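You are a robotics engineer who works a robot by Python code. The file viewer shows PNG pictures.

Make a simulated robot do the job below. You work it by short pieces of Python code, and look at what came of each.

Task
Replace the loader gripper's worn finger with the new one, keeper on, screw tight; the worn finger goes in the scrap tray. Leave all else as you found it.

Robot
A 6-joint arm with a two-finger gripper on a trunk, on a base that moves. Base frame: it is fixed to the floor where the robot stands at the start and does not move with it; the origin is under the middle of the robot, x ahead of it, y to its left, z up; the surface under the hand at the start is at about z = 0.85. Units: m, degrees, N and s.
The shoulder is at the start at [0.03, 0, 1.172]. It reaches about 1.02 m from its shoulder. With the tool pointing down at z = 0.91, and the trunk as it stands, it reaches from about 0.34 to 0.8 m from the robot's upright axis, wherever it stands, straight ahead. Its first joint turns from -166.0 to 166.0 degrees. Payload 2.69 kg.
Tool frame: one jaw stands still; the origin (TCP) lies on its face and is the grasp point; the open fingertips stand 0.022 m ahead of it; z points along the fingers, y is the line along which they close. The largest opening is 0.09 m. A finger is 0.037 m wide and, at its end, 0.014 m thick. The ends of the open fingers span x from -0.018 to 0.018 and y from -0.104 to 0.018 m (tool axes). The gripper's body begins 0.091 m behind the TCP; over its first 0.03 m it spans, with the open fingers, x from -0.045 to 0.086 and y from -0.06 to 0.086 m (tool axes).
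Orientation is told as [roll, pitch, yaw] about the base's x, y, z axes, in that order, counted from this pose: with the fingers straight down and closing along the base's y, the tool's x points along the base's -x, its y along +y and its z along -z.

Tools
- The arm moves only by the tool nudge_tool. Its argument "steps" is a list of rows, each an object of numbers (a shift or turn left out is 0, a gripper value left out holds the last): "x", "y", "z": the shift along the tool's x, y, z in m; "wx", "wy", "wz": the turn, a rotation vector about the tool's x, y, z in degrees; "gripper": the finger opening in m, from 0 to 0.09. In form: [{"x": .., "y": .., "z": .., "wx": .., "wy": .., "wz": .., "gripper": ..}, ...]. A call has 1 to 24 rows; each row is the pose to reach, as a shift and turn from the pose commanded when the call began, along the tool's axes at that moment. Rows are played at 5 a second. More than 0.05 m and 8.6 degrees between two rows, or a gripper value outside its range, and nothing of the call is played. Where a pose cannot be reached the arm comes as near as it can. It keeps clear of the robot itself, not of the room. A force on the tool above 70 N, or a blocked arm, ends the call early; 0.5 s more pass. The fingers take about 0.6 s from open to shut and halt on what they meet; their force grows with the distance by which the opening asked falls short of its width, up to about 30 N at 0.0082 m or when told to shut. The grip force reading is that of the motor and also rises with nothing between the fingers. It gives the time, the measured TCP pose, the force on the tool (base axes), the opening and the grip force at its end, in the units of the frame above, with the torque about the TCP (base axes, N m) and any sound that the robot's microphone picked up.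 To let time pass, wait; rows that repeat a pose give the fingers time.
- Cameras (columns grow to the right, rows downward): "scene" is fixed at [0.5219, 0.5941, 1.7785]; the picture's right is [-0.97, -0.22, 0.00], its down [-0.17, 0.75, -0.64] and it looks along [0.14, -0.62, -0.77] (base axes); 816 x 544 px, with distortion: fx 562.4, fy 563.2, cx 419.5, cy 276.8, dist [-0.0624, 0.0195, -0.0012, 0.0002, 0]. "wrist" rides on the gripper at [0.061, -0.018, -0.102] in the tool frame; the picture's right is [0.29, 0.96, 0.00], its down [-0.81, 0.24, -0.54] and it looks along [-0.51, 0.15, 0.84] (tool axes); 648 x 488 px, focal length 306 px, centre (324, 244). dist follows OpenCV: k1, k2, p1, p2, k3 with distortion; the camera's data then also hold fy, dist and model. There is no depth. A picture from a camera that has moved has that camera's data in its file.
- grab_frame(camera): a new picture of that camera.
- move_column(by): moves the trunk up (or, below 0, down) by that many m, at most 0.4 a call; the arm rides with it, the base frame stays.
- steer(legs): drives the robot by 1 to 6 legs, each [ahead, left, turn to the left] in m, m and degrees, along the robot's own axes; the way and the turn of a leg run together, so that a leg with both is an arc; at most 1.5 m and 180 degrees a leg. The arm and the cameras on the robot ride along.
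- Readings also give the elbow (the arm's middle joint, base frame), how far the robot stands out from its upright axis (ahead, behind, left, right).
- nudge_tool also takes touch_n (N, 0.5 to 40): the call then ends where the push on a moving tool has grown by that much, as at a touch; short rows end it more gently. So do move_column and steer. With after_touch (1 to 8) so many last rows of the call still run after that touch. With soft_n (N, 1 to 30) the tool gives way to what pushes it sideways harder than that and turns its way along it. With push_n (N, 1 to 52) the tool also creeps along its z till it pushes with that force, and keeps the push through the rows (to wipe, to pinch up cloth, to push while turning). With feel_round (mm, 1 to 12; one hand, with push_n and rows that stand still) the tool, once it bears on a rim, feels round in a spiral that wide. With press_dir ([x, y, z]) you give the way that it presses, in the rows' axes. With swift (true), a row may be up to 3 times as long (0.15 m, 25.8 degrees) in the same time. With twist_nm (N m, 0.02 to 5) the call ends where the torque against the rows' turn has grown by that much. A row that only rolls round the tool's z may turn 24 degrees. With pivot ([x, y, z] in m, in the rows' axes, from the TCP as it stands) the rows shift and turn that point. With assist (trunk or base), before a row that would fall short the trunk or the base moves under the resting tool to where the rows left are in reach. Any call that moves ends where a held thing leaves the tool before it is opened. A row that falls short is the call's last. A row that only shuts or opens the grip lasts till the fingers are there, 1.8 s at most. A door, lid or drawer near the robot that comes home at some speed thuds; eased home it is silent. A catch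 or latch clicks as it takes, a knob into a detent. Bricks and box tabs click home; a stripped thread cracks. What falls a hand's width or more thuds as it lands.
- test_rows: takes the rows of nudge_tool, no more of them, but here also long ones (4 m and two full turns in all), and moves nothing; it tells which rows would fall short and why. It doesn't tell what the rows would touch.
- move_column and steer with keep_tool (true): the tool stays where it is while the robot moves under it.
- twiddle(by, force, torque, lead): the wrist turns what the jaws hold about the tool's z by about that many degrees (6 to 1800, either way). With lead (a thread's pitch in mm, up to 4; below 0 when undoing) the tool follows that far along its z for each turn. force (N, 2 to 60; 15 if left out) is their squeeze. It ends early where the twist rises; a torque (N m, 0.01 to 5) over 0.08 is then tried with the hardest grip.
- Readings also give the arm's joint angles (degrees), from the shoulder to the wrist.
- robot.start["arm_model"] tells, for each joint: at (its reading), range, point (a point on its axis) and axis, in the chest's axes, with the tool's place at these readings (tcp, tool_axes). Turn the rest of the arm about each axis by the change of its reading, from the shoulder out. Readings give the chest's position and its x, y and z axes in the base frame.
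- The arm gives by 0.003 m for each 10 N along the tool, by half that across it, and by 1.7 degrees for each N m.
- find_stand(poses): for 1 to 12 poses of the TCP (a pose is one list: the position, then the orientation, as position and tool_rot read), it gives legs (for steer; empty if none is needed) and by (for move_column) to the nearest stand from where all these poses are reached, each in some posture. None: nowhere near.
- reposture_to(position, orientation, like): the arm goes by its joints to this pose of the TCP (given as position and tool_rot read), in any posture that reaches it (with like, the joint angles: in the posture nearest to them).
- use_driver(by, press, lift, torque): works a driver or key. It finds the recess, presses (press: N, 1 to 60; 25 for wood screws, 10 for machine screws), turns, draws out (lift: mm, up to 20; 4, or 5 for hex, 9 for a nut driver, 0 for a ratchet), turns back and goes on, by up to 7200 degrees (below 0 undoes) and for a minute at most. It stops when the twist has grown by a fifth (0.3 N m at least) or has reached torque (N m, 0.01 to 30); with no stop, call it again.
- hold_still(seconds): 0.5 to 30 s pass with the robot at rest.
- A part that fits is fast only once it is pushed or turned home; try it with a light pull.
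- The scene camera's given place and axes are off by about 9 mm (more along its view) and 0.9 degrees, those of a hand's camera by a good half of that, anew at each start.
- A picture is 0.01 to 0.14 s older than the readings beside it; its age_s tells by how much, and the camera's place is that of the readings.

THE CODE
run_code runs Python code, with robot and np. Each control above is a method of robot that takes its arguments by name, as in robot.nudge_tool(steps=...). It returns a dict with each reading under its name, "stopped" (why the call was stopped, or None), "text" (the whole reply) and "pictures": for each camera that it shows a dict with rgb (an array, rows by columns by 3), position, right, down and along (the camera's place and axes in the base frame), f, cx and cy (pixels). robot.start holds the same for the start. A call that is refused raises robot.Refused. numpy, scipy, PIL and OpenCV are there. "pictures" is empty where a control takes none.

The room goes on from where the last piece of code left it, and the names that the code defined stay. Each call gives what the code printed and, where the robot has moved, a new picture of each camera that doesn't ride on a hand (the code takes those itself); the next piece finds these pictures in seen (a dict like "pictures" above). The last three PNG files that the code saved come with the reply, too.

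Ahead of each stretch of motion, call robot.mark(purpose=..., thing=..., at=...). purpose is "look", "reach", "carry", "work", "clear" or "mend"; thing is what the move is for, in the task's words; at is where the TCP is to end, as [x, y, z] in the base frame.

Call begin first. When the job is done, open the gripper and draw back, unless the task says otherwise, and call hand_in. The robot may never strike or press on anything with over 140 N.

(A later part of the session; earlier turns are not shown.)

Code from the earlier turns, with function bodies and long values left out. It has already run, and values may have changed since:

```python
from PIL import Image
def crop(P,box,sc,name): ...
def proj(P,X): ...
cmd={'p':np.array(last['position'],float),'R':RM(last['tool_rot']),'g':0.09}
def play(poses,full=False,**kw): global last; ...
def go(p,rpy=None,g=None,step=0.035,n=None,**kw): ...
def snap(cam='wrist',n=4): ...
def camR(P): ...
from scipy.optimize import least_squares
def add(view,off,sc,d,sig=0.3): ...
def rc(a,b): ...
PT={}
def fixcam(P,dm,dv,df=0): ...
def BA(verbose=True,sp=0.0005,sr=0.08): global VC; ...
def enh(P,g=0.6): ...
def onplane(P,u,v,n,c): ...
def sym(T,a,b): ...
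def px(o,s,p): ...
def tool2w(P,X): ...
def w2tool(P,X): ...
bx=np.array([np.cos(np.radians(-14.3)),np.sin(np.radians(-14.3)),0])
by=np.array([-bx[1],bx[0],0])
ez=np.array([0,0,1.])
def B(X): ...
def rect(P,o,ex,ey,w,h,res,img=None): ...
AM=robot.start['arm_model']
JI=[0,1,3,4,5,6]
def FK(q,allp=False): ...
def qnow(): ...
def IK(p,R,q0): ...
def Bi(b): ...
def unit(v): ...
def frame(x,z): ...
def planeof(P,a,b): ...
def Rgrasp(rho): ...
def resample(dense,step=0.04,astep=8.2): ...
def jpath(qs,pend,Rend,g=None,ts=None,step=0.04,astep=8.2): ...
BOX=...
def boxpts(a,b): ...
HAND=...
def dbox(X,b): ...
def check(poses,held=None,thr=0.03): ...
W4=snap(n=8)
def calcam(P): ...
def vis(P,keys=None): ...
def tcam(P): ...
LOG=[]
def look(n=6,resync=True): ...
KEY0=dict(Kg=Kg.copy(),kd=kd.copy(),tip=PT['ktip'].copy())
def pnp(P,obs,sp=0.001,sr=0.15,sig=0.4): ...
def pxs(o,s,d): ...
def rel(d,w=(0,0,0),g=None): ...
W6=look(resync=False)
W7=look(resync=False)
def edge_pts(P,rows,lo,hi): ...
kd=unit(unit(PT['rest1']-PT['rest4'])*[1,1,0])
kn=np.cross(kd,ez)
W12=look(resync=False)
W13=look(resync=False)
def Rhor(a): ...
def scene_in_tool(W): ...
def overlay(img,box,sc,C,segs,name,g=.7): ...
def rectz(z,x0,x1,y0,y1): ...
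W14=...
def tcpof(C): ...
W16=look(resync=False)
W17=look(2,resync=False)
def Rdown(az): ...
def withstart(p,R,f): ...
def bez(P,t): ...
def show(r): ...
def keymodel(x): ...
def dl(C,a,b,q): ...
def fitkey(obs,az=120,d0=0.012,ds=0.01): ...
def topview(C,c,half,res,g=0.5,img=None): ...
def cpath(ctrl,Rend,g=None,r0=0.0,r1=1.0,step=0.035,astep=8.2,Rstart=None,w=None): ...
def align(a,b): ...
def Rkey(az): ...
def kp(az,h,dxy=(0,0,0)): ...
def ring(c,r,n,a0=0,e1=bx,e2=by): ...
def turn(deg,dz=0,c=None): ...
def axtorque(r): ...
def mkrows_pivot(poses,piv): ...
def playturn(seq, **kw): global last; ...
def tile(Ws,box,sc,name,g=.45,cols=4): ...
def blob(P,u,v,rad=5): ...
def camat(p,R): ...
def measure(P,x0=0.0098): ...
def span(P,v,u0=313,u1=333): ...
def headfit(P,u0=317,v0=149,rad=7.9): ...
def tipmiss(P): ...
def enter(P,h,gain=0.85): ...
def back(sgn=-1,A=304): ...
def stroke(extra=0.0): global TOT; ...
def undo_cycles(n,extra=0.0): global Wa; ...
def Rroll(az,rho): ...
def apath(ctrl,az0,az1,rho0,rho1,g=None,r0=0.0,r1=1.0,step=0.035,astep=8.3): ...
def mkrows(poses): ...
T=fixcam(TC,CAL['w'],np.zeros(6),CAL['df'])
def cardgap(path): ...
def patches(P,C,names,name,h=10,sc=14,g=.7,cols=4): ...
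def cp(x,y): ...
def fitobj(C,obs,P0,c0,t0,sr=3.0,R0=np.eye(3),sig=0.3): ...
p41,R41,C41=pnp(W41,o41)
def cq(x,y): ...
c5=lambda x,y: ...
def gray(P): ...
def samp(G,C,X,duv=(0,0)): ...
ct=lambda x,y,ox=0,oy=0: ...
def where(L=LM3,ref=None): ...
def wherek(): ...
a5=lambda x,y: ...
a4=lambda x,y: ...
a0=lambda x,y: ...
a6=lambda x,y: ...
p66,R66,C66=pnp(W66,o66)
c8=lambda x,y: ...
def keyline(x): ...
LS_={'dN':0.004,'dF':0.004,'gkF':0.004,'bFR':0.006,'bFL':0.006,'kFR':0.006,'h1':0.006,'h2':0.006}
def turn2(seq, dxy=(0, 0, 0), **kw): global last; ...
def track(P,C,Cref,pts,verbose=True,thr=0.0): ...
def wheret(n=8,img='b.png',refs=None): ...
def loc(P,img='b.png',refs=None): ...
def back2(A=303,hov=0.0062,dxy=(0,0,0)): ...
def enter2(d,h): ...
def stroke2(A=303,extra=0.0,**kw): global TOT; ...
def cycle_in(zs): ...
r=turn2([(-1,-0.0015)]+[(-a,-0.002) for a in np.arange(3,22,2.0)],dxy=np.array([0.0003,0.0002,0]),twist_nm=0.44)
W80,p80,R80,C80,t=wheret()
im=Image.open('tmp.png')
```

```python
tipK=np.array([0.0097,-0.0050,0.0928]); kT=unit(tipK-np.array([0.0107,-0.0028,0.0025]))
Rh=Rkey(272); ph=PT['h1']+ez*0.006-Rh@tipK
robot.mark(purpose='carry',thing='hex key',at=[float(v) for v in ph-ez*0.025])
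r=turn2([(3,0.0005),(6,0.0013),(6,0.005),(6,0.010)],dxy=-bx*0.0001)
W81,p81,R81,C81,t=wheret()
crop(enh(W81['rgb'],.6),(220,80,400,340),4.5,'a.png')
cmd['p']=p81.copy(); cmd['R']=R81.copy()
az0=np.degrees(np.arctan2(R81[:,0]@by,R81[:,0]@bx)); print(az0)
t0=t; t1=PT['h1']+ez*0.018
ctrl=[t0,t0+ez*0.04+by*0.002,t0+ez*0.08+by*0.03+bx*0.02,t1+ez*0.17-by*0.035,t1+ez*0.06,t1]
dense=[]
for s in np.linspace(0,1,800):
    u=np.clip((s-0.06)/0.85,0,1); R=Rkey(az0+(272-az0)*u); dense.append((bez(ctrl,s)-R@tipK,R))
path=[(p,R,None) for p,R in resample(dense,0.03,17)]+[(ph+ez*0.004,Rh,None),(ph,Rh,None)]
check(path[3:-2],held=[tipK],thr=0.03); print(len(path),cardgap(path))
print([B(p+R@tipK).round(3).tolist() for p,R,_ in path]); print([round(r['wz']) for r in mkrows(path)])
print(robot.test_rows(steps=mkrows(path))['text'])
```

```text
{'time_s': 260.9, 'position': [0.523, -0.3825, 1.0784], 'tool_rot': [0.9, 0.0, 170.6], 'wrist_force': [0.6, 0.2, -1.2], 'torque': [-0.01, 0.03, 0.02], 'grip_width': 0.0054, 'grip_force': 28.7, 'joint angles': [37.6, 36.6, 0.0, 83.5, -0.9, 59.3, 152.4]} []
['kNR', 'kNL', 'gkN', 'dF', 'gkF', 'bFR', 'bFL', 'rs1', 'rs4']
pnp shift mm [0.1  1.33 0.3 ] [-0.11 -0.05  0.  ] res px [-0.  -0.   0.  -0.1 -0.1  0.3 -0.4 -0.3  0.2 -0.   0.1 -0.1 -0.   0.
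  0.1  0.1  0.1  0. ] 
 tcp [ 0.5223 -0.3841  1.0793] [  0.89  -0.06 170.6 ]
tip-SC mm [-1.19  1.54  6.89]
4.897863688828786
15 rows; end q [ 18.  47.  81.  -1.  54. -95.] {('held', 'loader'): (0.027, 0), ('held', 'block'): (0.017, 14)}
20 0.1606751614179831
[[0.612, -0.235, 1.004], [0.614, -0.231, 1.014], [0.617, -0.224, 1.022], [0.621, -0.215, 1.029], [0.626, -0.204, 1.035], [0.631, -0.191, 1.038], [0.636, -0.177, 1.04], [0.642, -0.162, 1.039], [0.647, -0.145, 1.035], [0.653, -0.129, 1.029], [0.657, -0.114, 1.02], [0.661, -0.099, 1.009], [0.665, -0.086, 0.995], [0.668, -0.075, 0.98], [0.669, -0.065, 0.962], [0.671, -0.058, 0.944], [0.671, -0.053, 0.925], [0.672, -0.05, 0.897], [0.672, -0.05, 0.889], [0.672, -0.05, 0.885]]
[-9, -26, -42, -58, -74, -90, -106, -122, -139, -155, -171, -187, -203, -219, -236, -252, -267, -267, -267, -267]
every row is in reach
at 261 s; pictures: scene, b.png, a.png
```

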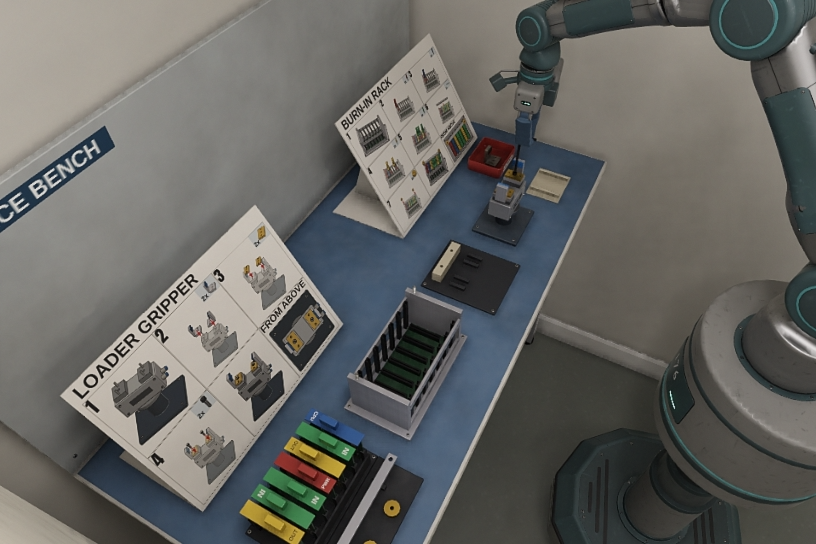

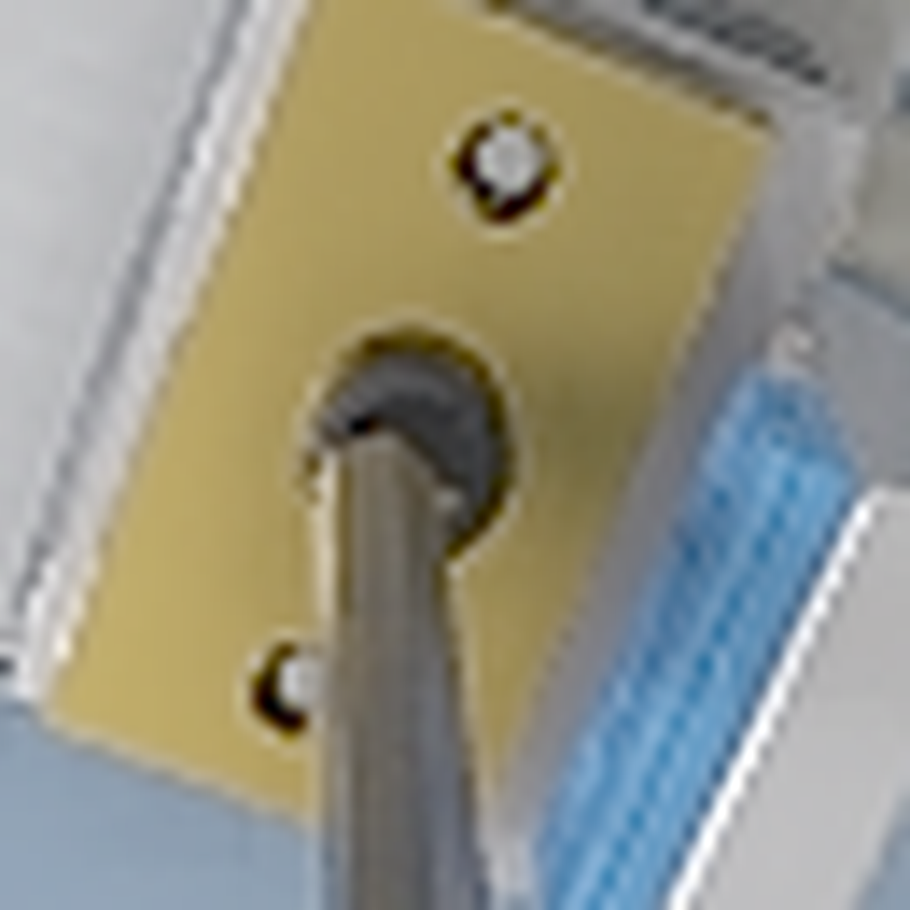

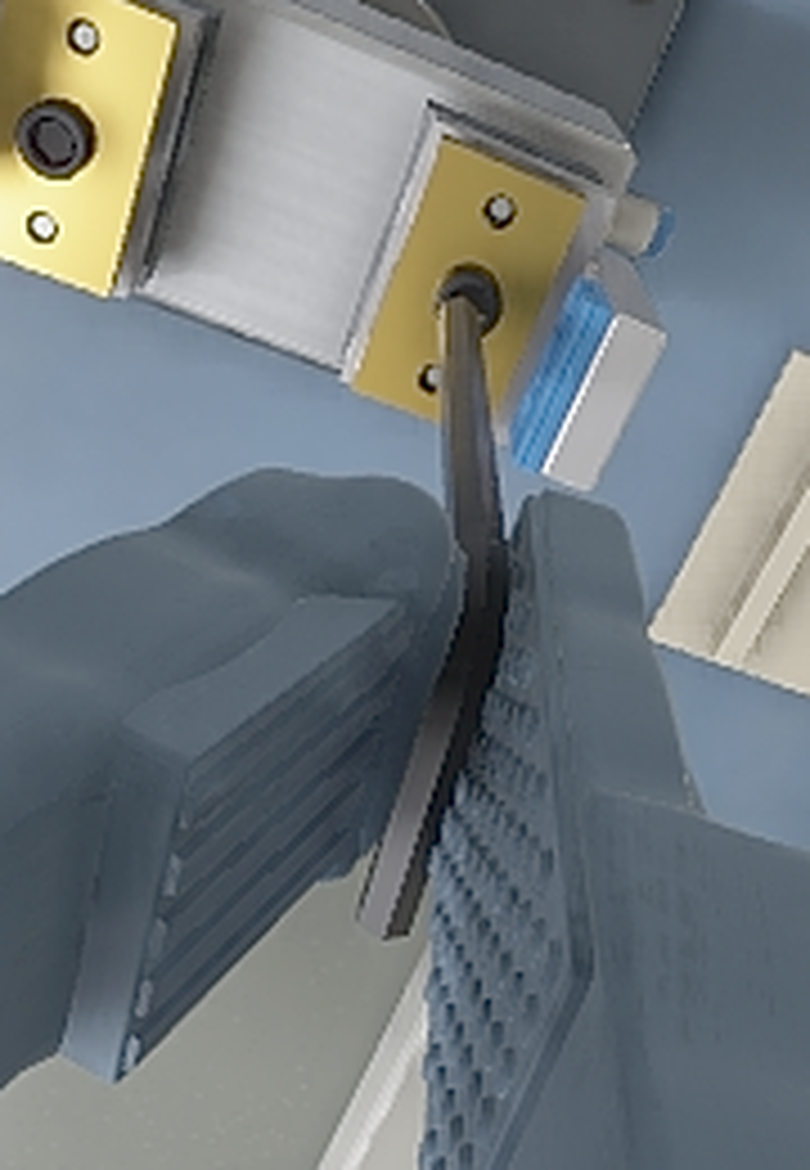

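```python
for a in (-22,-28,-34):
    R=Rhor(a); p=np.array([*PT['h1'][:2],0.9135])-R@np.array([0,-0.0028,0.0045]); q=IK(p,R,[3,66,115,-147,91,0]); print(a,q.round(0),B(FK(q,True)[2][4]).round(3))
play(path,swift=True)
W82=snap('wrist',8)
Image.fromarray(enh(W82['rgb'],.6)).resize((1296,976),Image.LANCZOS).save('a.png')
crop(enh(W82['rgb'],.6),(295,115,360,180),14,'b.png')
LH={'blk4':0.004,'blk1':0.004,'kFR':0.006,'kNR':0.006,'kNL':0.006}
def locH(P):
    C0=calcam(P); o=track(P,C0,C66,{k:LH[k] for k in('blk4','kNR','kNL')},thr=0.8); o.update(track(P,C0,C41,{'kFR':0.005,'blk1':0.002},thr=0.8)); return pnp(P,o,sig=0.3)
p82,R82,C82=locH(W82); print(B(p82+R82@tipK-PT['h1'])*1e3,(proj(T,tipK)-[295,115])*14,(proj(C82,PT['h1'])-[295,115])*14)
```

```text
-22 [  10.   68.  114. -154.   92.    1.] [0.446 0.038 0.913]
-28 [   7.   68.  112. -145.   90.    0.] [0.456 0.061 0.913]
-34 [   4.   68.  110. -136.   89.   -2.] [0.469 0.083 0.913]
{'time_s': 265.3, 'position': [0.639, -0.203, 0.9765], 'tool_rot': [1.3, 0.6, 77.4], 'wrist_force': [-0.3, -0.4, -0.3], 'torque': [0.01, 0.02, -0.03], 'grip_width': 0.0054, 'grip_force': 28.6, 'joint angles': [18.2, 47.1, 0.0, 81.2, -0.9, 52.7, -94.9]} []
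blk4 [ 0.3 -2.5] 0.97; kNR [-0.2 -1.9] 0.92; kNL [ 0.  -1.5] 0.95; 
kFR [ 0.1 -1.9] 0.82; blk1 [-0.7 -6.7] 0.8; 
pnp shift mm [0.17 1.04 0.8 ] [0.02 0.04 0.  ] res px [-0.2  0.3  0.1 -0.  -0.  -0.1  0.1 -0.2] 
 tcp [ 0.6388 -0.2043  0.9775] [ 1.34  0.5  77.36]
[ 0.9135 -0.1917  5.886 ] [373.7966 522.9188] [389.1127 498.5159]
at 265 s; pictures: scene, a.png, b.png
```

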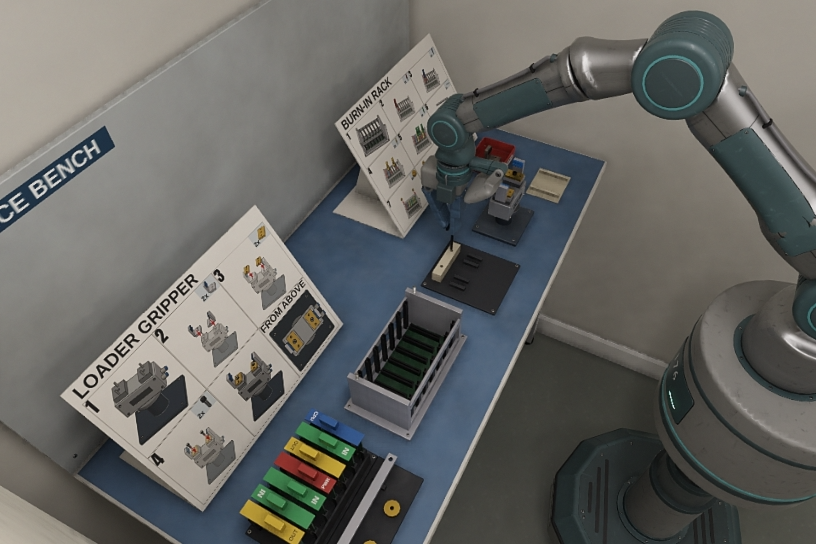

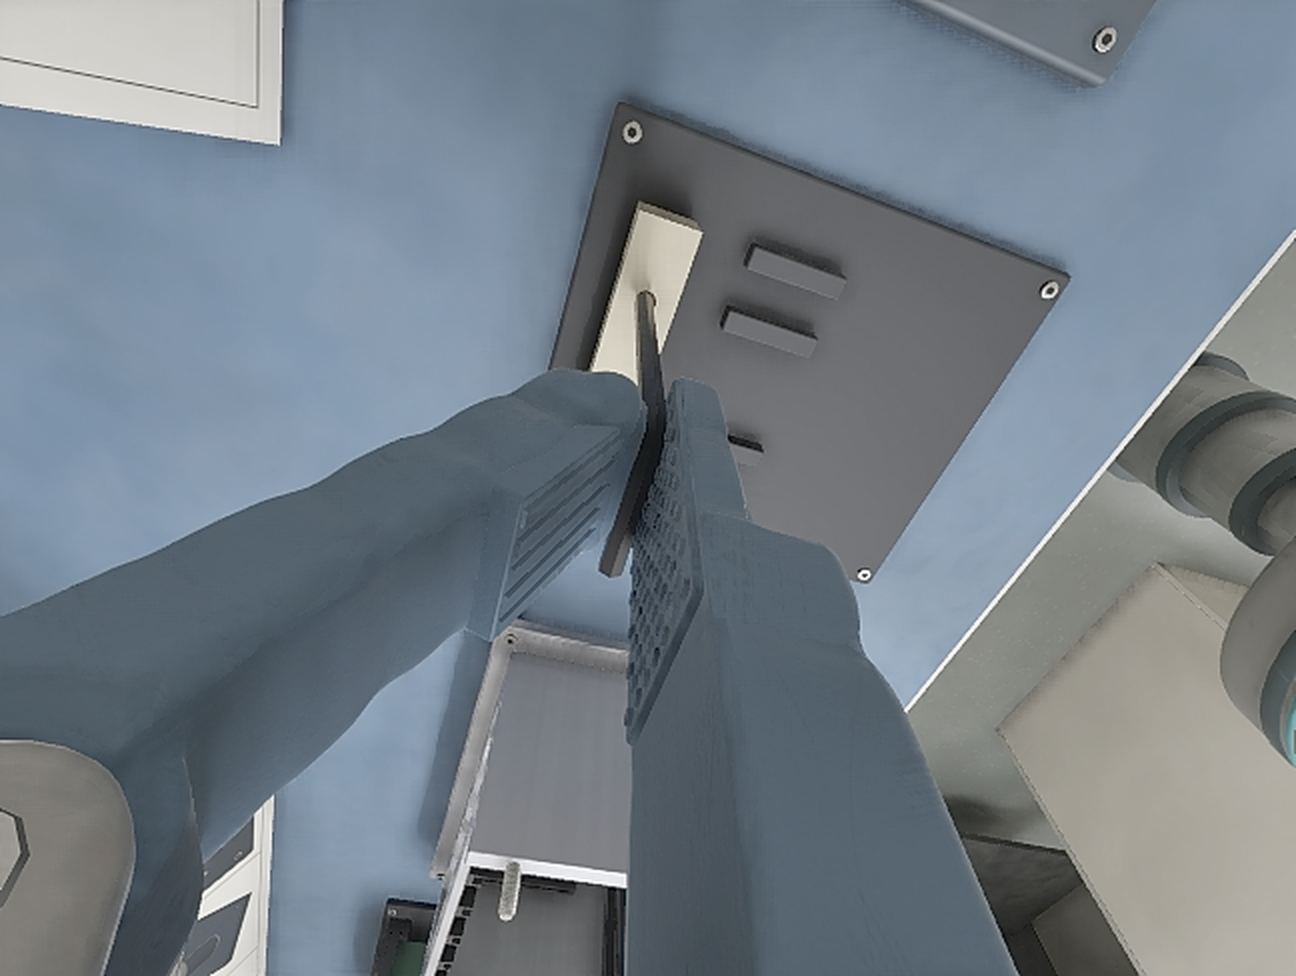

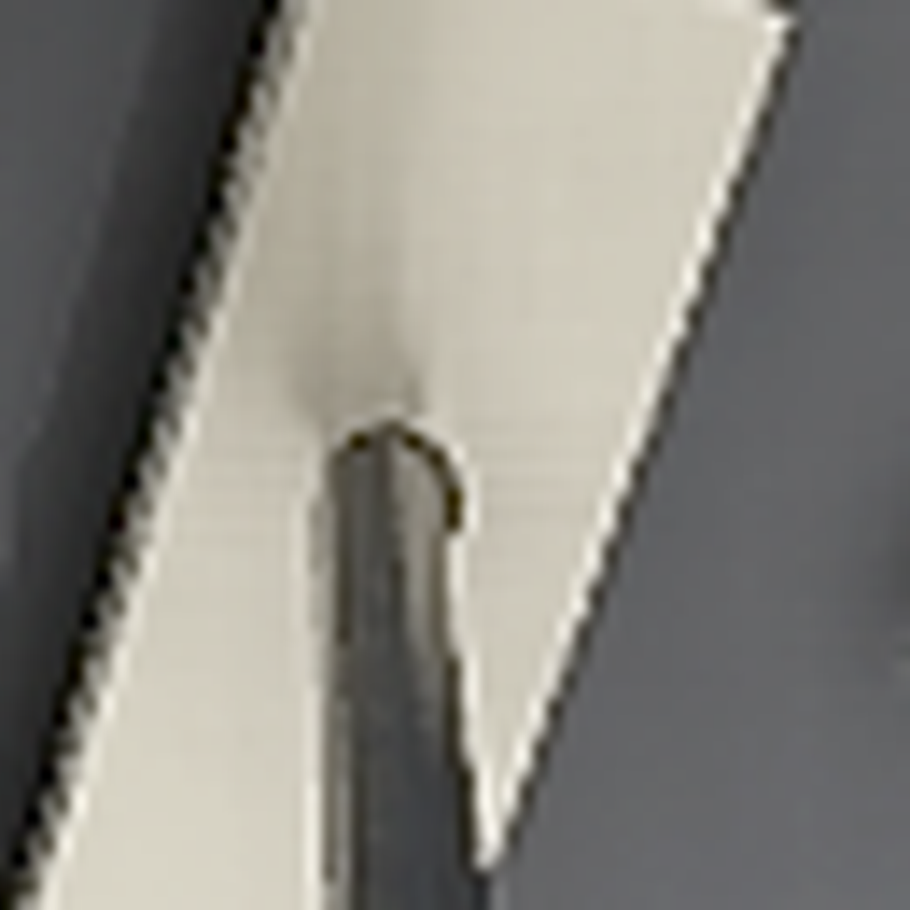

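```python
s=least_squares(lambda x:proj(T,np.array([x[0],x[1],0.0928]))-np.array([295+383/14,115+489/14]),[0.01,-0.005],x_scale=1e-3); tipK=np.array([*s.x,0.0928]); print(tipK)
cmd['p']=p82.copy(); e=PT['h1']+ez*0.0018-(p82+R82@tipK); print(B(e)*1e3)
eh=e*[1,1,0]
play([(p82+eh*0.8+ez*e[2]*0.5,cmd['R'],None),(p82+e,cmd['R'],None)])
W83=snap('wrist',8); p83,R83,C83=pnp(W83,track(W83,calcam(W83),C82,LH,thr=.8),sig=0.3); print(B(p83+R83@tipK-PT['h1'])*1e3)
crop(enh(W83['rgb'],.6),(295,115,360,180),14,'b.png')
```

```text
[ 0.0113 -0.005   0.0928]
[-0.9871  1.7402 -4.099 ]
{'time_s': 266.0, 'position': [0.6377, -0.2021, 0.9732], 'tool_rot': [1.3, 0.6, 77.4], 'wrist_force': [0.0, 0.4, 0.0], 'torque': [0.01, 0.01, 0.0], 'grip_width': 0.0054, 'grip_force': 28.4, 'joint angles': [18.1, 47.2, 0.0, 81.6, -0.9, 52.1, -94.8]} []
blk4 [-0.3  0.9] 1.0; blk1 [0.2 1.2] 0.99; kFR [-0.3  0.9] 0.96; kNR [-1.7  1.1] 0.98; kNL [-1.1  0. ] 0.95; 
pnp shift mm [ 0.33 -0.61  0.75] [0.   0.09 0.13] res px [-0.   0.1 -0.3 -0.2  0.2  0.2  0.1 -0.1  0.1  0. ] 
 tcp [ 0.6382 -0.2026  0.9736] [ 1.22  0.54 77.32]
[ 0.1762 -0.3459  1.9913]
at 266 s; pictures: scene, b.png
```

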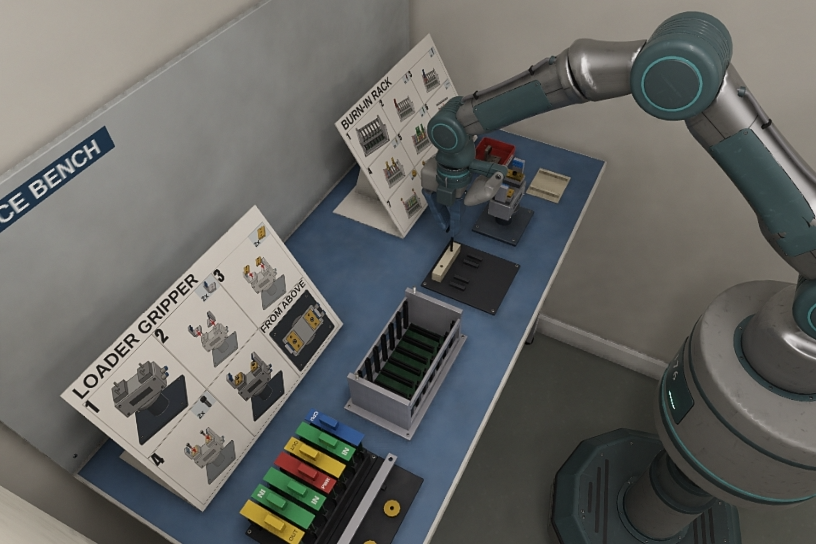

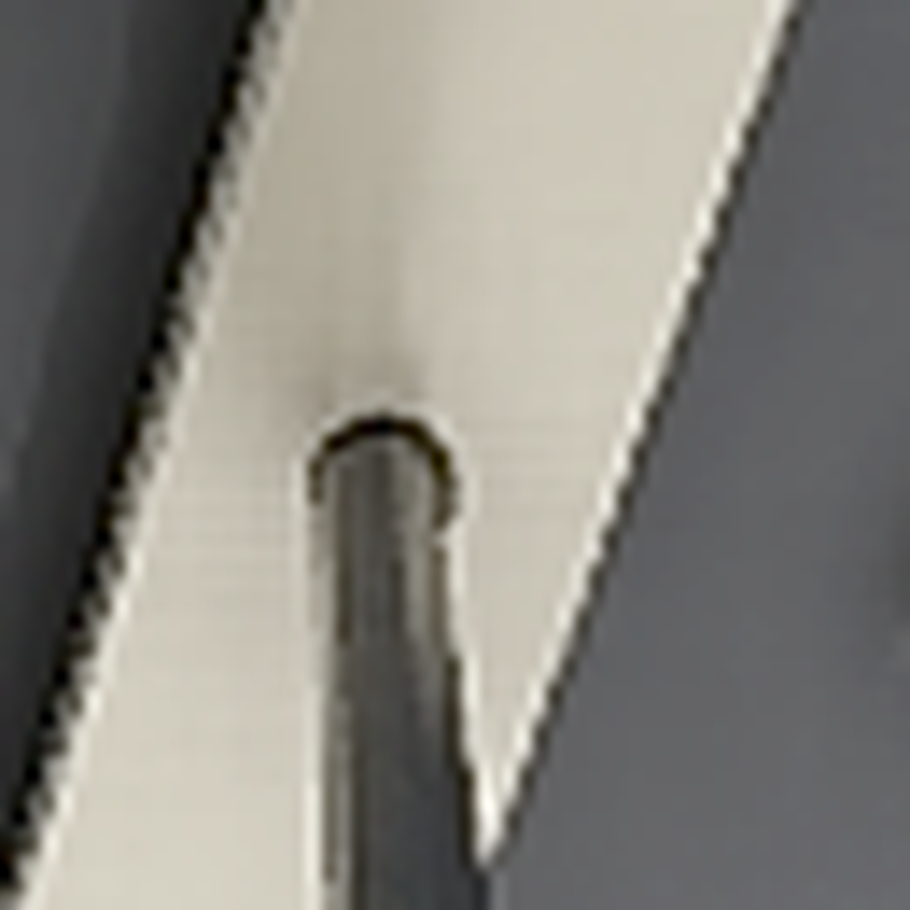

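```python
c=cmd['p']+by*0.0002-bx*0.0001; Rr=cmd['R'].copy()
r=play([(c-ez*h,Rr,None) for h in (0.001,0.0025,0.005,0.009,0.0135,0.0175,0.020,0.0213)],touch_n=4)
W84=snap('wrist',6); p84,R84,C84=pnp(W84,track(W84,calcam(W84),C82,LH,thr=.8),sig=0.3); dep=B(p84+R84@tipK-PT['h1']); print(dep*1e3)
if dep[2]<-0.0175:
    cmd['p']=p84.copy(); cmd['R']=Rr
    robot.mark(purpose='clear',thing='hex key',at=[float(v) for v in p84+ez*0.035])
    play([(p84,Rr,0.016)])
    W85=snap('wrist',8); p85,R85,C85=pnp(W85,track(W85,calcam(W85),C82,LH,thr=.8),sig=0.3)
    crop(enh(W85['rgb'],.6),(220,80,400,340),4.5,'b.png')
```

```text
{'time_s': 268.1, 'position': [0.6362, -0.2007, 0.9514], 'tool_rot': [1.1, 0.8, 77.3], 'wrist_force': [0.0, -1.4, 0.9], 'torque': [-0.1, 0.0, 0.02], 'grip_width': 0.0054, 'grip_force': 28.4, 'joint angles': [18.0, 49.0, 0.0, 82.0, -1.1, 49.9, -94.5]} []
blk4 [-2.1 -0.1] 1.0; blk1 [-2.2 -0.2] 1.0; kFR [-2.5 -0.3] 0.97; kNR [-1.4  0.1] 0.98; kNL [-1.   0.5] 0.97; 
pnp shift mm [-1.03  0.25 -0.61] [-0.06  0.07  0.  ] res px [-0.  -0.  -0.1  0.1  0.2  0.   0.1 -0.1 -0.1 -0. ] 
 tcp [ 0.6378 -0.2026  0.9522] [ 1.25  0.67 77.35]
[ -0.2266  -0.6028 -19.3749]
{'time_s': 268.8, 'position': [0.6363, -0.2002, 0.9516], 'tool_rot': [1.4, 0.9, 77.4], 'wrist_force': [-1.0, 0.1, 0.5], 'torque': [-0.01, -0.02, 0.01], 'grip_width': 0.0159, 'grip_force': 0.1, 'joint angles': [18.0, 49.0, 0.0, 82.0, -1.2, 50.0, -94.5]} ['mean force: [-0.2, -0.71, 0.18]']
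blk4 [-1.8 -0. ] 1.0; blk1 [-1.5 -0.1] 1.0; kFR [-1.6 -0. ] 0.97; kNR [-2.2  0. ] 0.98; kNL [-1.5 -0.4] 0.93; 
pnp shift mm [-0.58 -0.11  0.48] [0.01 0.08 0.06] res px [ 0.  -0.1 -0.1  0.1  0.1  0.   0.  -0.  -0.   0. ] 
 tcp [ 0.638  -0.2019  0.9519] [ 1.44  0.77 77.34]
at 269 s; pictures: scene, b.png
```

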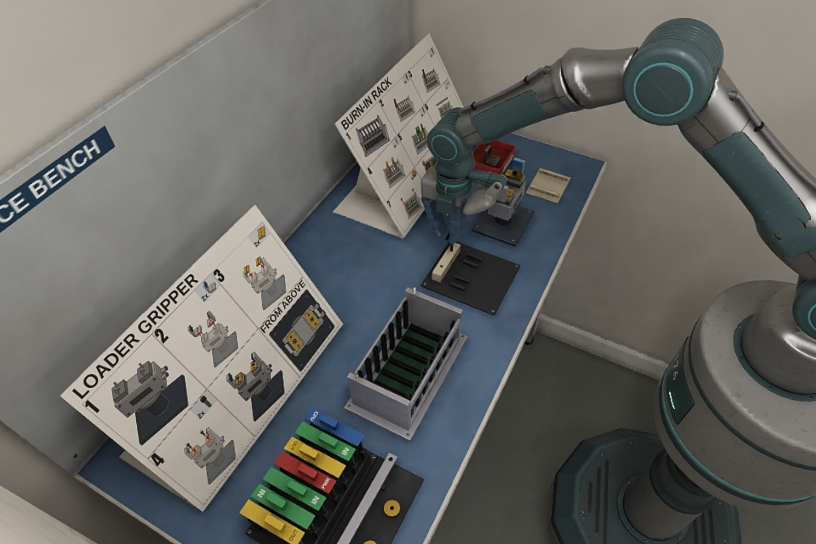

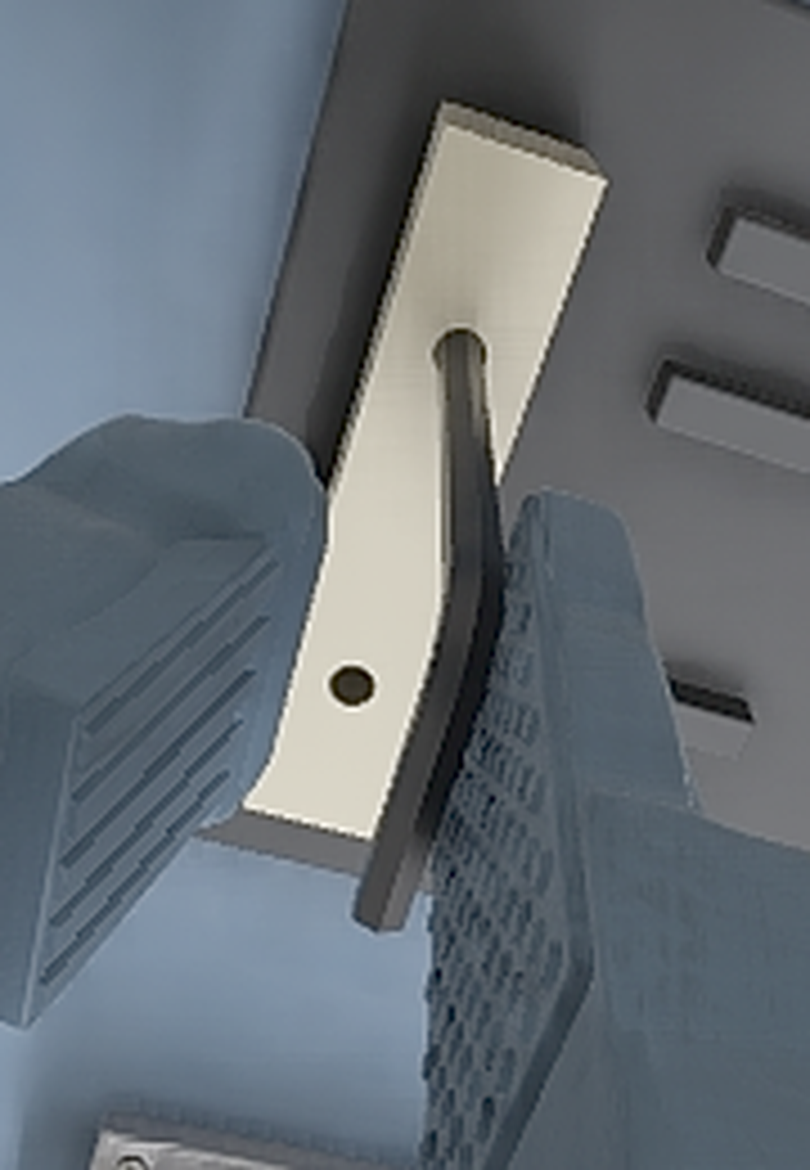

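```python
BOX['key']=([0.667,-0.055,0.87],[0.677,-0.014,0.953])
BOX['rails']=([0.60,-0.075,0.85],[0.645,0.03,0.865])
HAND['mtip']=[np.array([x,y,z]) for x in(-0.0215,0.0215) for y in (-0.018,-0.04) for z in (-0.02,0.02)]
cmd['p']=p85.copy(); cmd['R']=R85.copy(); Rr=R85
Rs=Rhor(-28.4); ps=np.array([*PT['h1'][:2],0.9138])-Rs@np.array([0,-0.0028,0.0045])
pre=ps+Rs@np.array([0.004,0.006,-0.036])
c=cmd['p'].copy(); p1=c+Rr[:,1]*0.005+ez*0.033
q1=IK(p1,Rr,qnow()); q2=IK(pre,Rs,[7,68,112,-145,90,0]); print(q1.round(0),q2.round(0))
def swing(q1,q2,ctrl,R2,g,prof=lambda s:s,step=0.04,astep=8.3):
    dense=[(bez(ctrl,s),FK(q1+(q2-q1)*prof(s))[1]) for s in np.linspace(0,1,700)]; dense[-1]=(dense[-1][0],R2)
    return [(p,R,g) for p,R in resample(dense,step,astep)]
mid=swing(q1,q2,[p1,p1+ez*0.025-bx*0.02,pre+ez*0.07-Rs[:,2]*0.03,pre+ez*0.012-Rs[:,2]*0.025,pre],Rs,0.018)
path=[(c+Rr[:,1]*0.004+ez*0.001,Rr,0.017),(c+Rr[:,1]*0.005+ez*0.015,Rr,0.017),(p1,Rr,0.017)]+mid
check(path[3:],thr=0.035); check([(ps,Rs,None)],thr=0.03) if False else None
q=qnow()
for p,R,_ in path:
    q=IK(p,R,q); print(B(p).round(3),q.round(0),B(FK(q,True)[2][4]).round(3))
print(len(path),cardgap(path)); print(robot.test_rows(steps=mkrows(path[:24]))['text'])
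```

```text
[ 18.  46.  82.  -1.  53. -95.] [   4.   67.  118. -142.   94.    3.]
18 rows; end q [   4.   67.  118. -142.   94.    3.] {('fix', 'key'): (0.018, 17), ('mtip', 'key'): (0.0, 13), ('mov', 'key'): (0.027, 8), ('box', 'rack'): (0.014, 9), ('body', 'rack'): (0.007, 12), ('bullet', 'rack'): (0.008, 10), ('flange', 'rack'): (-0.033, 11), ('wrist', 'rack'): (-0.032, 11), ('cam', 'rack'): (0.023, 13), ('mtip', 'block'): (0.016, 17), ('mov', 'block'): (0.033, 14), ('box', 'kit'): (0.013, 17), ('box', 'bench'): (0.021, 17), ('wrist', 'bench'): (0.025, 16), ('bullet', 'kit'): (0.018, 17), ('mtip', 'rails'): (0.031, 17), ('flange', 'bench'): (0.026, 17), ('flange', 'kit'): (0.023, 16), ('fix', 'block'): (0.023, 17), ('mov', 'rails'): (0.034, 16), ('bullet', 'bench'): (0.026, 17), ('fix', 'rails'): (0.034, 17)}
[ 0.664 -0.038  0.953] [ 18.  49.  82.  -1.  50. -95.] [ 0.67  -0.035  1.191]
[ 0.663 -0.038  0.967] [ 18.  48.  82.  -1.  51. -95.] [ 0.669 -0.035  1.205]
[ 0.663 -0.038  0.985] [ 18.  46.  82.  -1.  53. -95.] [ 0.669 -0.035  1.223]
[ 0.658 -0.038  0.99 ] [ 16.  48.  78.  -8.  61. -89.] [ 0.687 -0.009  1.224]
[ 0.653 -0.037  0.993] [ 13.  50.  74. -15.  68. -84.] [0.7   0.019 1.219]
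[ 0.648 -0.036  0.994] [ 11.  52.  72. -21.  74. -80.] [0.708 0.049 1.208]
[ 0.642 -0.035  0.994] [  8.  55.  70. -27.  79. -77.] [0.711 0.078 1.191]
[ 0.637 -0.034  0.992] [  6.  56.  70. -33.  82. -73.] [0.709 0.107 1.17 ]
[ 0.632 -0.033  0.989] [  3.  58.  71. -40.  85. -69.] [0.7   0.134 1.144]
[ 0.627 -0.032  0.984] [  1.  60.  73. -46.  86. -65.] [0.686 0.158 1.116]
[ 0.623 -0.031  0.979] [ -1.  61.  76. -53.  87. -61.] [0.666 0.177 1.086]
[ 0.62  -0.03   0.972] [ -3.  62.  80. -60.  87. -56.] [0.642 0.191 1.057]
[ 0.618 -0.03   0.965] [ -4.  63.  85. -67.  86. -50.] [0.614 0.2   1.028]
[ 0.617 -0.03   0.958] [ -5.  63.  89. -75.  86. -43.] [0.585 0.202 1.002]
[ 0.617 -0.03   0.95 ] [ -6.  64.  94. -83.  85. -36.] [0.555 0.198 0.979]
[ 0.618 -0.031  0.943] [ -6.  65.  99. -92.  85. -29.] [0.525 0.188 0.959]
[ 0.619 -0.032  0.936] [  -5.   65.  104. -100.   86.  -22.] [0.498 0.173 0.944]
[ 0.621 -0.033  0.93 ] [  -4.   66.  108. -110.   87.  -14.] [0.473 0.153 0.932]
[ 0.624 -0.035  0.925] [  -2.   66.  112. -120.   89.   -8.] [0.452 0.13  0.924]
[ 0.628 -0.037  0.921] [   1.   67.  115. -131.   92.   -2.] [0.435 0.103 0.919]
[ 0.632 -0.039  0.918] [   4.   67.  118. -142.   94.    3.] [0.423 0.074 0.918]
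21 0.13723164927390052
every row is in reach
at 269 s; pictures: scene
```

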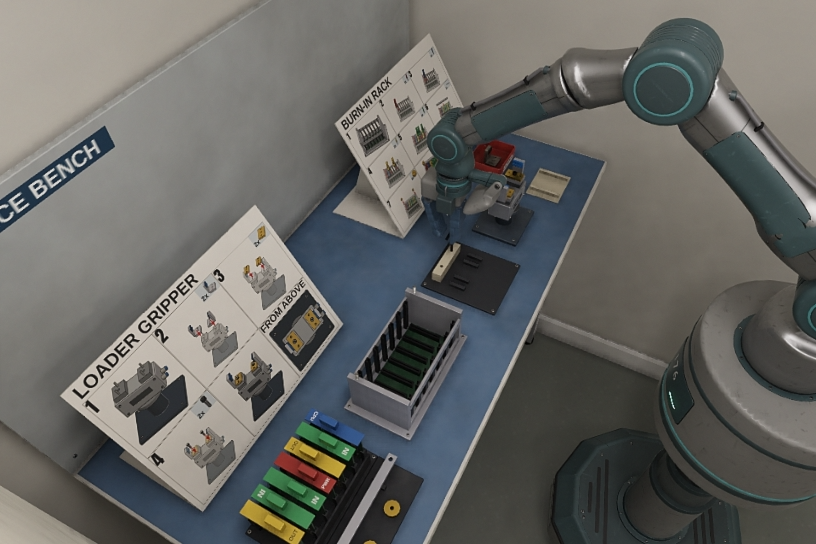

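```python
BOX['key']=([0.667,-0.055,0.87],[0.677,-0.045,0.953]); BOX['keyS']=([0.666,-0.055,0.945],[0.677,-0.014,0.953])
q0=np.array([4,67,118,-142,94,3.])
def swing2(dip,ctrl,g=0.018,step=0.04,astep=8.3):
    dense=[(bez(ctrl,s),FK(q1+(q2-q1)*s-np.array([0,0,0,0,dip,0])*np.sin(np.pi*s))[1]) for s in np.linspace(0,1,500)]; dense[-1]=(dense[-1][0],Rs)
    return [(p,R,g) for p,R in resample(dense,step,astep)]
ctrl=[p1,p1+ez*0.035-bx*0.015,pre+ez*0.085-Rs[:,2]*0.04-by*0.02,pre+ez*0.015-Rs[:,2]*0.045-by*0.01,pre]
for dip in (20,30,38):
    mid=swing2(dip,ctrl); print('dip',dip); check(mid,thr=0.03)
    q=q1;Q=[]
    for p,R,_ in mid: q=IK(p,R,q);Q.append(q)
    print(np.abs(np.diff([q1]+Q,axis=0)).max(0).round(0),np.min(Q,0).round(0))
```

```text
dip 20
15 rows; end q [   4.   67.  118. -142.   94.    3.] {('fix', 'keyS'): (0.019, 14), ('fix', 'key'): (0.018, 14), ('mtip', 'keyS'): (0.004, 12), ('mtip', 'key'): (0.013, 9), ('body', 'rack'): (0.01, 9), ('box', 'rack'): (0.024, 8), ('flange', 'rack'): (-0.001, 10), ('wrist', 'rack'): (0.026, 9), ('mtip', 'block'): (0.016, 14), ('box', 'kit'): (0.013, 14), ('bullet', 'kit'): (0.018, 14), ('box', 'bench'): (0.021, 14), ('fix', 'block'): (0.023, 14), ('bullet', 'bench'): (0.026, 14), ('wrist', 'bench'): (0.029, 14), ('flange', 'bench'): (0.026, 14), ('flange', 'kit'): (0.024, 14)}
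[ 4.  2.  4. 11.  5.  8.] [  -5.   46.   81. -142.   57.  -87.]
dip 30
15 rows; end q [   4.   67.  118. -142.   94.    3.] {('fix', 'keyS'): (0.019, 14), ('fix', 'key'): (0.018, 14), ('mtip', 'keyS'): (0.005, 11), ('mtip', 'key'): (0.012, 8), ('body', 'rack'): (0.012, 9), ('box', 'rack'): (0.029, 8), ('flange', 'rack'): (0.009, 10), ('mtip', 'block'): (0.016, 13), ('bullet', 'kit'): (0.018, 14), ('box', 'kit'): (0.013, 14), ('box', 'bench'): (0.021, 14), ('fix', 'block'): (0.023, 14), ('bullet', 'bench'): (0.026, 14), ('wrist', 'bench'): (0.029, 14), ('flange', 'bench'): (0.026, 14), ('flange', 'kit'): (0.024, 14)}
[ 3.  3.  4. 10.  6.  8.] [  -4.   42.   84. -142.   52.  -87.]
dip 38
15 rows; end q [   4.   67.  118. -142.   94.    3.] {('fix', 'keyS'): (0.019, 14), ('fix', 'key'): (0.018, 14), ('mtip', 'keyS'): (0.005, 10), ('mtip', 'key'): (0.012, 7), ('body', 'rack'): (0.015, 9), ('flange', 'rack'): (0.015, 10), ('mtip', 'block'): (0.016, 13), ('fix', 'block'): (0.023, 14), ('bullet', 'kit'): (0.018, 14), ('box', 'kit'): (0.013, 14), ('box', 'bench'): (0.021, 14), ('bullet', 'bench'): (0.026, 14), ('wrist', 'bench'): (0.029, 14), ('flange', 'bench'): (0.026, 14), ('flange', 'kit'): (0.024, 14)}
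[ 3.  3.  5. 10.  7.  8.] [  -3.   39.   85. -142.   42.  -87.]
at 269 s; pictures: none, as the robot has not moved
```

```python
for dip,a,b in [(40,0.075,0.04),(45,0.07,0.03),(45,0.085,0.05)]:
    ctrl=[p1,p1+ez*0.035-bx*0.025,pre+ez*0.095-bx*a-by*b,pre+ez*0.015-Rs[:,2]*0.05-by*0.015,pre]
    mid=swing2(dip,ctrl); print('dip',dip); check(mid,thr=0.032)
    q=q1;Q=[]
    for p,R,_ in mid: q=IK(p,R,q);Q.append(q)
    print(np.abs(np.diff([q1]+Q,axis=0)).max(0).round(0),np.min(Q,0).round(0))
```

```text
dip 40
15 rows; end q [   4.   67.  118. -142.   94.    3.] {('fix', 'key'): (0.018, 14), ('fix', 'keyS'): (0.019, 14), ('mtip', 'key'): (0.015, 14), ('mtip', 'keyS'): (0.006, 14), ('body', 'rack'): (0.021, 10), ('flange', 'rack'): (0.024, 10), ('mtip', 'block'): (0.016, 13), ('fix', 'block'): (0.023, 14), ('bullet', 'kit'): (0.018, 14), ('box', 'kit'): (0.013, 14), ('box', 'bench'): (0.021, 14), ('bullet', 'bench'): (0.026, 14), ('mtip', 'rails'): (0.031, 14), ('wrist', 'bench'): (0.029, 14), ('flange', 'bench'): (0.026, 14), ('flange', 'kit'): (0.024, 14)}
[ 3.  3.  7. 11.  7.  8.] [  -2.   36.   87. -142.   38.  -87.]
dip 45
15 rows; end q [   4.   67.  118. -142.   94.    3.] {('fix', 'key'): (0.018, 14), ('fix', 'keyS'): (0.019, 14), ('mtip', 'key'): (0.015, 14), ('mtip', 'keyS'): (0.006, 14), ('body', 'rack'): (0.021, 10), ('mtip', 'block'): (0.016, 13), ('flange', 'rack'): (0.026, 10), ('fix', 'block'): (0.023, 14), ('bullet', 'kit'): (0.018, 14), ('box', 'kit'): (0.013, 14), ('box', 'bench'): (0.021, 14), ('bullet', 'bench'): (0.026, 14), ('mtip', 'rails'): (0.031, 14), ('wrist', 'bench'): (0.029, 14), ('flange', 'bench'): (0.026, 14), ('flange', 'kit'): (0.024, 14)}
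[ 3.  4.  7. 11.  8.  9.] [  -2.   34.   87. -142.   33.  -87.]
dip 45
15 rows; end q [   4.   67.  118. -142.   94.    3.] {('fix', 'key'): (0.018, 14), ('fix', 'keyS'): (0.019, 14), ('mtip', 'key'): (0.015, 14), ('mtip', 'keyS'): (0.006, 14), ('body', 'rack'): (0.023, 10), ('mtip', 'block'): (0.016, 13), ('flange', 'rack'): (0.028, 10), ('fix', 'block'): (0.023, 14), ('bullet', 'kit'): (0.018, 14), ('box', 'kit'): (0.013, 14), ('box', 'bench'): (0.021, 14), ('bullet', 'bench'): (0.026, 14), ('mtip', 'rails'): (0.031, 14), ('wrist', 'bench'): (0.029, 14), ('flange', 'bench'): (0.026, 14), ('flange', 'kit'): (0.024, 14)}
[ 3.  4.  8. 12.  8.  8.] [  -2.   34.   88. -142.   32.  -87.]
at 269 s; pictures: none, as the robot has not moved
```

```python
pre=ps+Rs@np.array([0.002,0.006,-0.041])
ctrl=[p1,p1+ez*0.035-bx*0.025,pre+ez*0.095-bx*0.065-by*0.035,pre+ez*0.013-Rs[:,2]*0.045-by*0.017,pre]
mid=swing2(45,ctrl); check(mid,thr=0.025)
path=[(c+Rr[:,1]*0.004+ez*0.001,Rr,0.017),(c+Rr[:,1]*0.005+ez*0.015,Rr,0.017),(p1,Rr,0.017)]+mid
tr=robot.test_rows(steps=mkrows(path))['text']; print(tr)
if tr.startswith('every'):
    robot.mark(purpose='reach',thing='hex key',at=[float(v) for v in ps])
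    play(path)
    W86=snap('wrist',8)
    Image.fromarray(enh(W86['rgb'],.6)).resize((1296,976),Image.LANCZOS).save('a.png')
    rd=patches(W86,calcam(W86),['blk1','blk4','blk2','blk3','h2','kFR','bFL','bFR'],'c.png')
    crop(enh(W86['rgb'],.6),(240,80,400,300),5,'b.png')
```

```text
15 rows; end q [   4.   67.  118. -141.   94.    3.] {('fix', 'keyS'): (0.021, 0), ('fix', 'key'): (0.022, 14), ('mtip', 'keyS'): (0.009, 14), ('mtip', 'key'): (0.018, 9), ('body', 'rack'): (0.021, 10), ('mtip', 'block'): (0.014, 13), ('box', 'kit'): (0.011, 14), ('fix', 'block'): (0.024, 14), ('bullet', 'bench'): (0.024, 14), ('bullet', 'kit'): (0.016, 14), ('box', 'bench'): (0.019, 14), ('flange', 'bench'): (0.024, 14), ('flange', 'kit'): (0.024, 14)}
every row is in reach
{'time_s': 273.4, 'position': [0.5991, -0.191, 0.9147], 'tool_rot': [-141.3, 89.6, -3.8], 'wrist_force': [0.0, 0.3, 0.1], 'torque': [0.01, 0.0, 0.0], 'grip_width': 0.0187, 'grip_force': 0.1, 'joint angles': [4.2, 67.2, 0.0, 118.4, -141.5, 94.7, 3.7]} []
blk1 dot at [145 140]
blk4 dot at [416 133]
blk2 dot at [699 134]
blk3 dot at [979 141]
h2 dot at [136 415]
kFR dot at [420 426]
bFL dot at [699 416]
bFR dot at [980 417]
at 273 s; pictures: scene, a.png, c.png, b.png
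```

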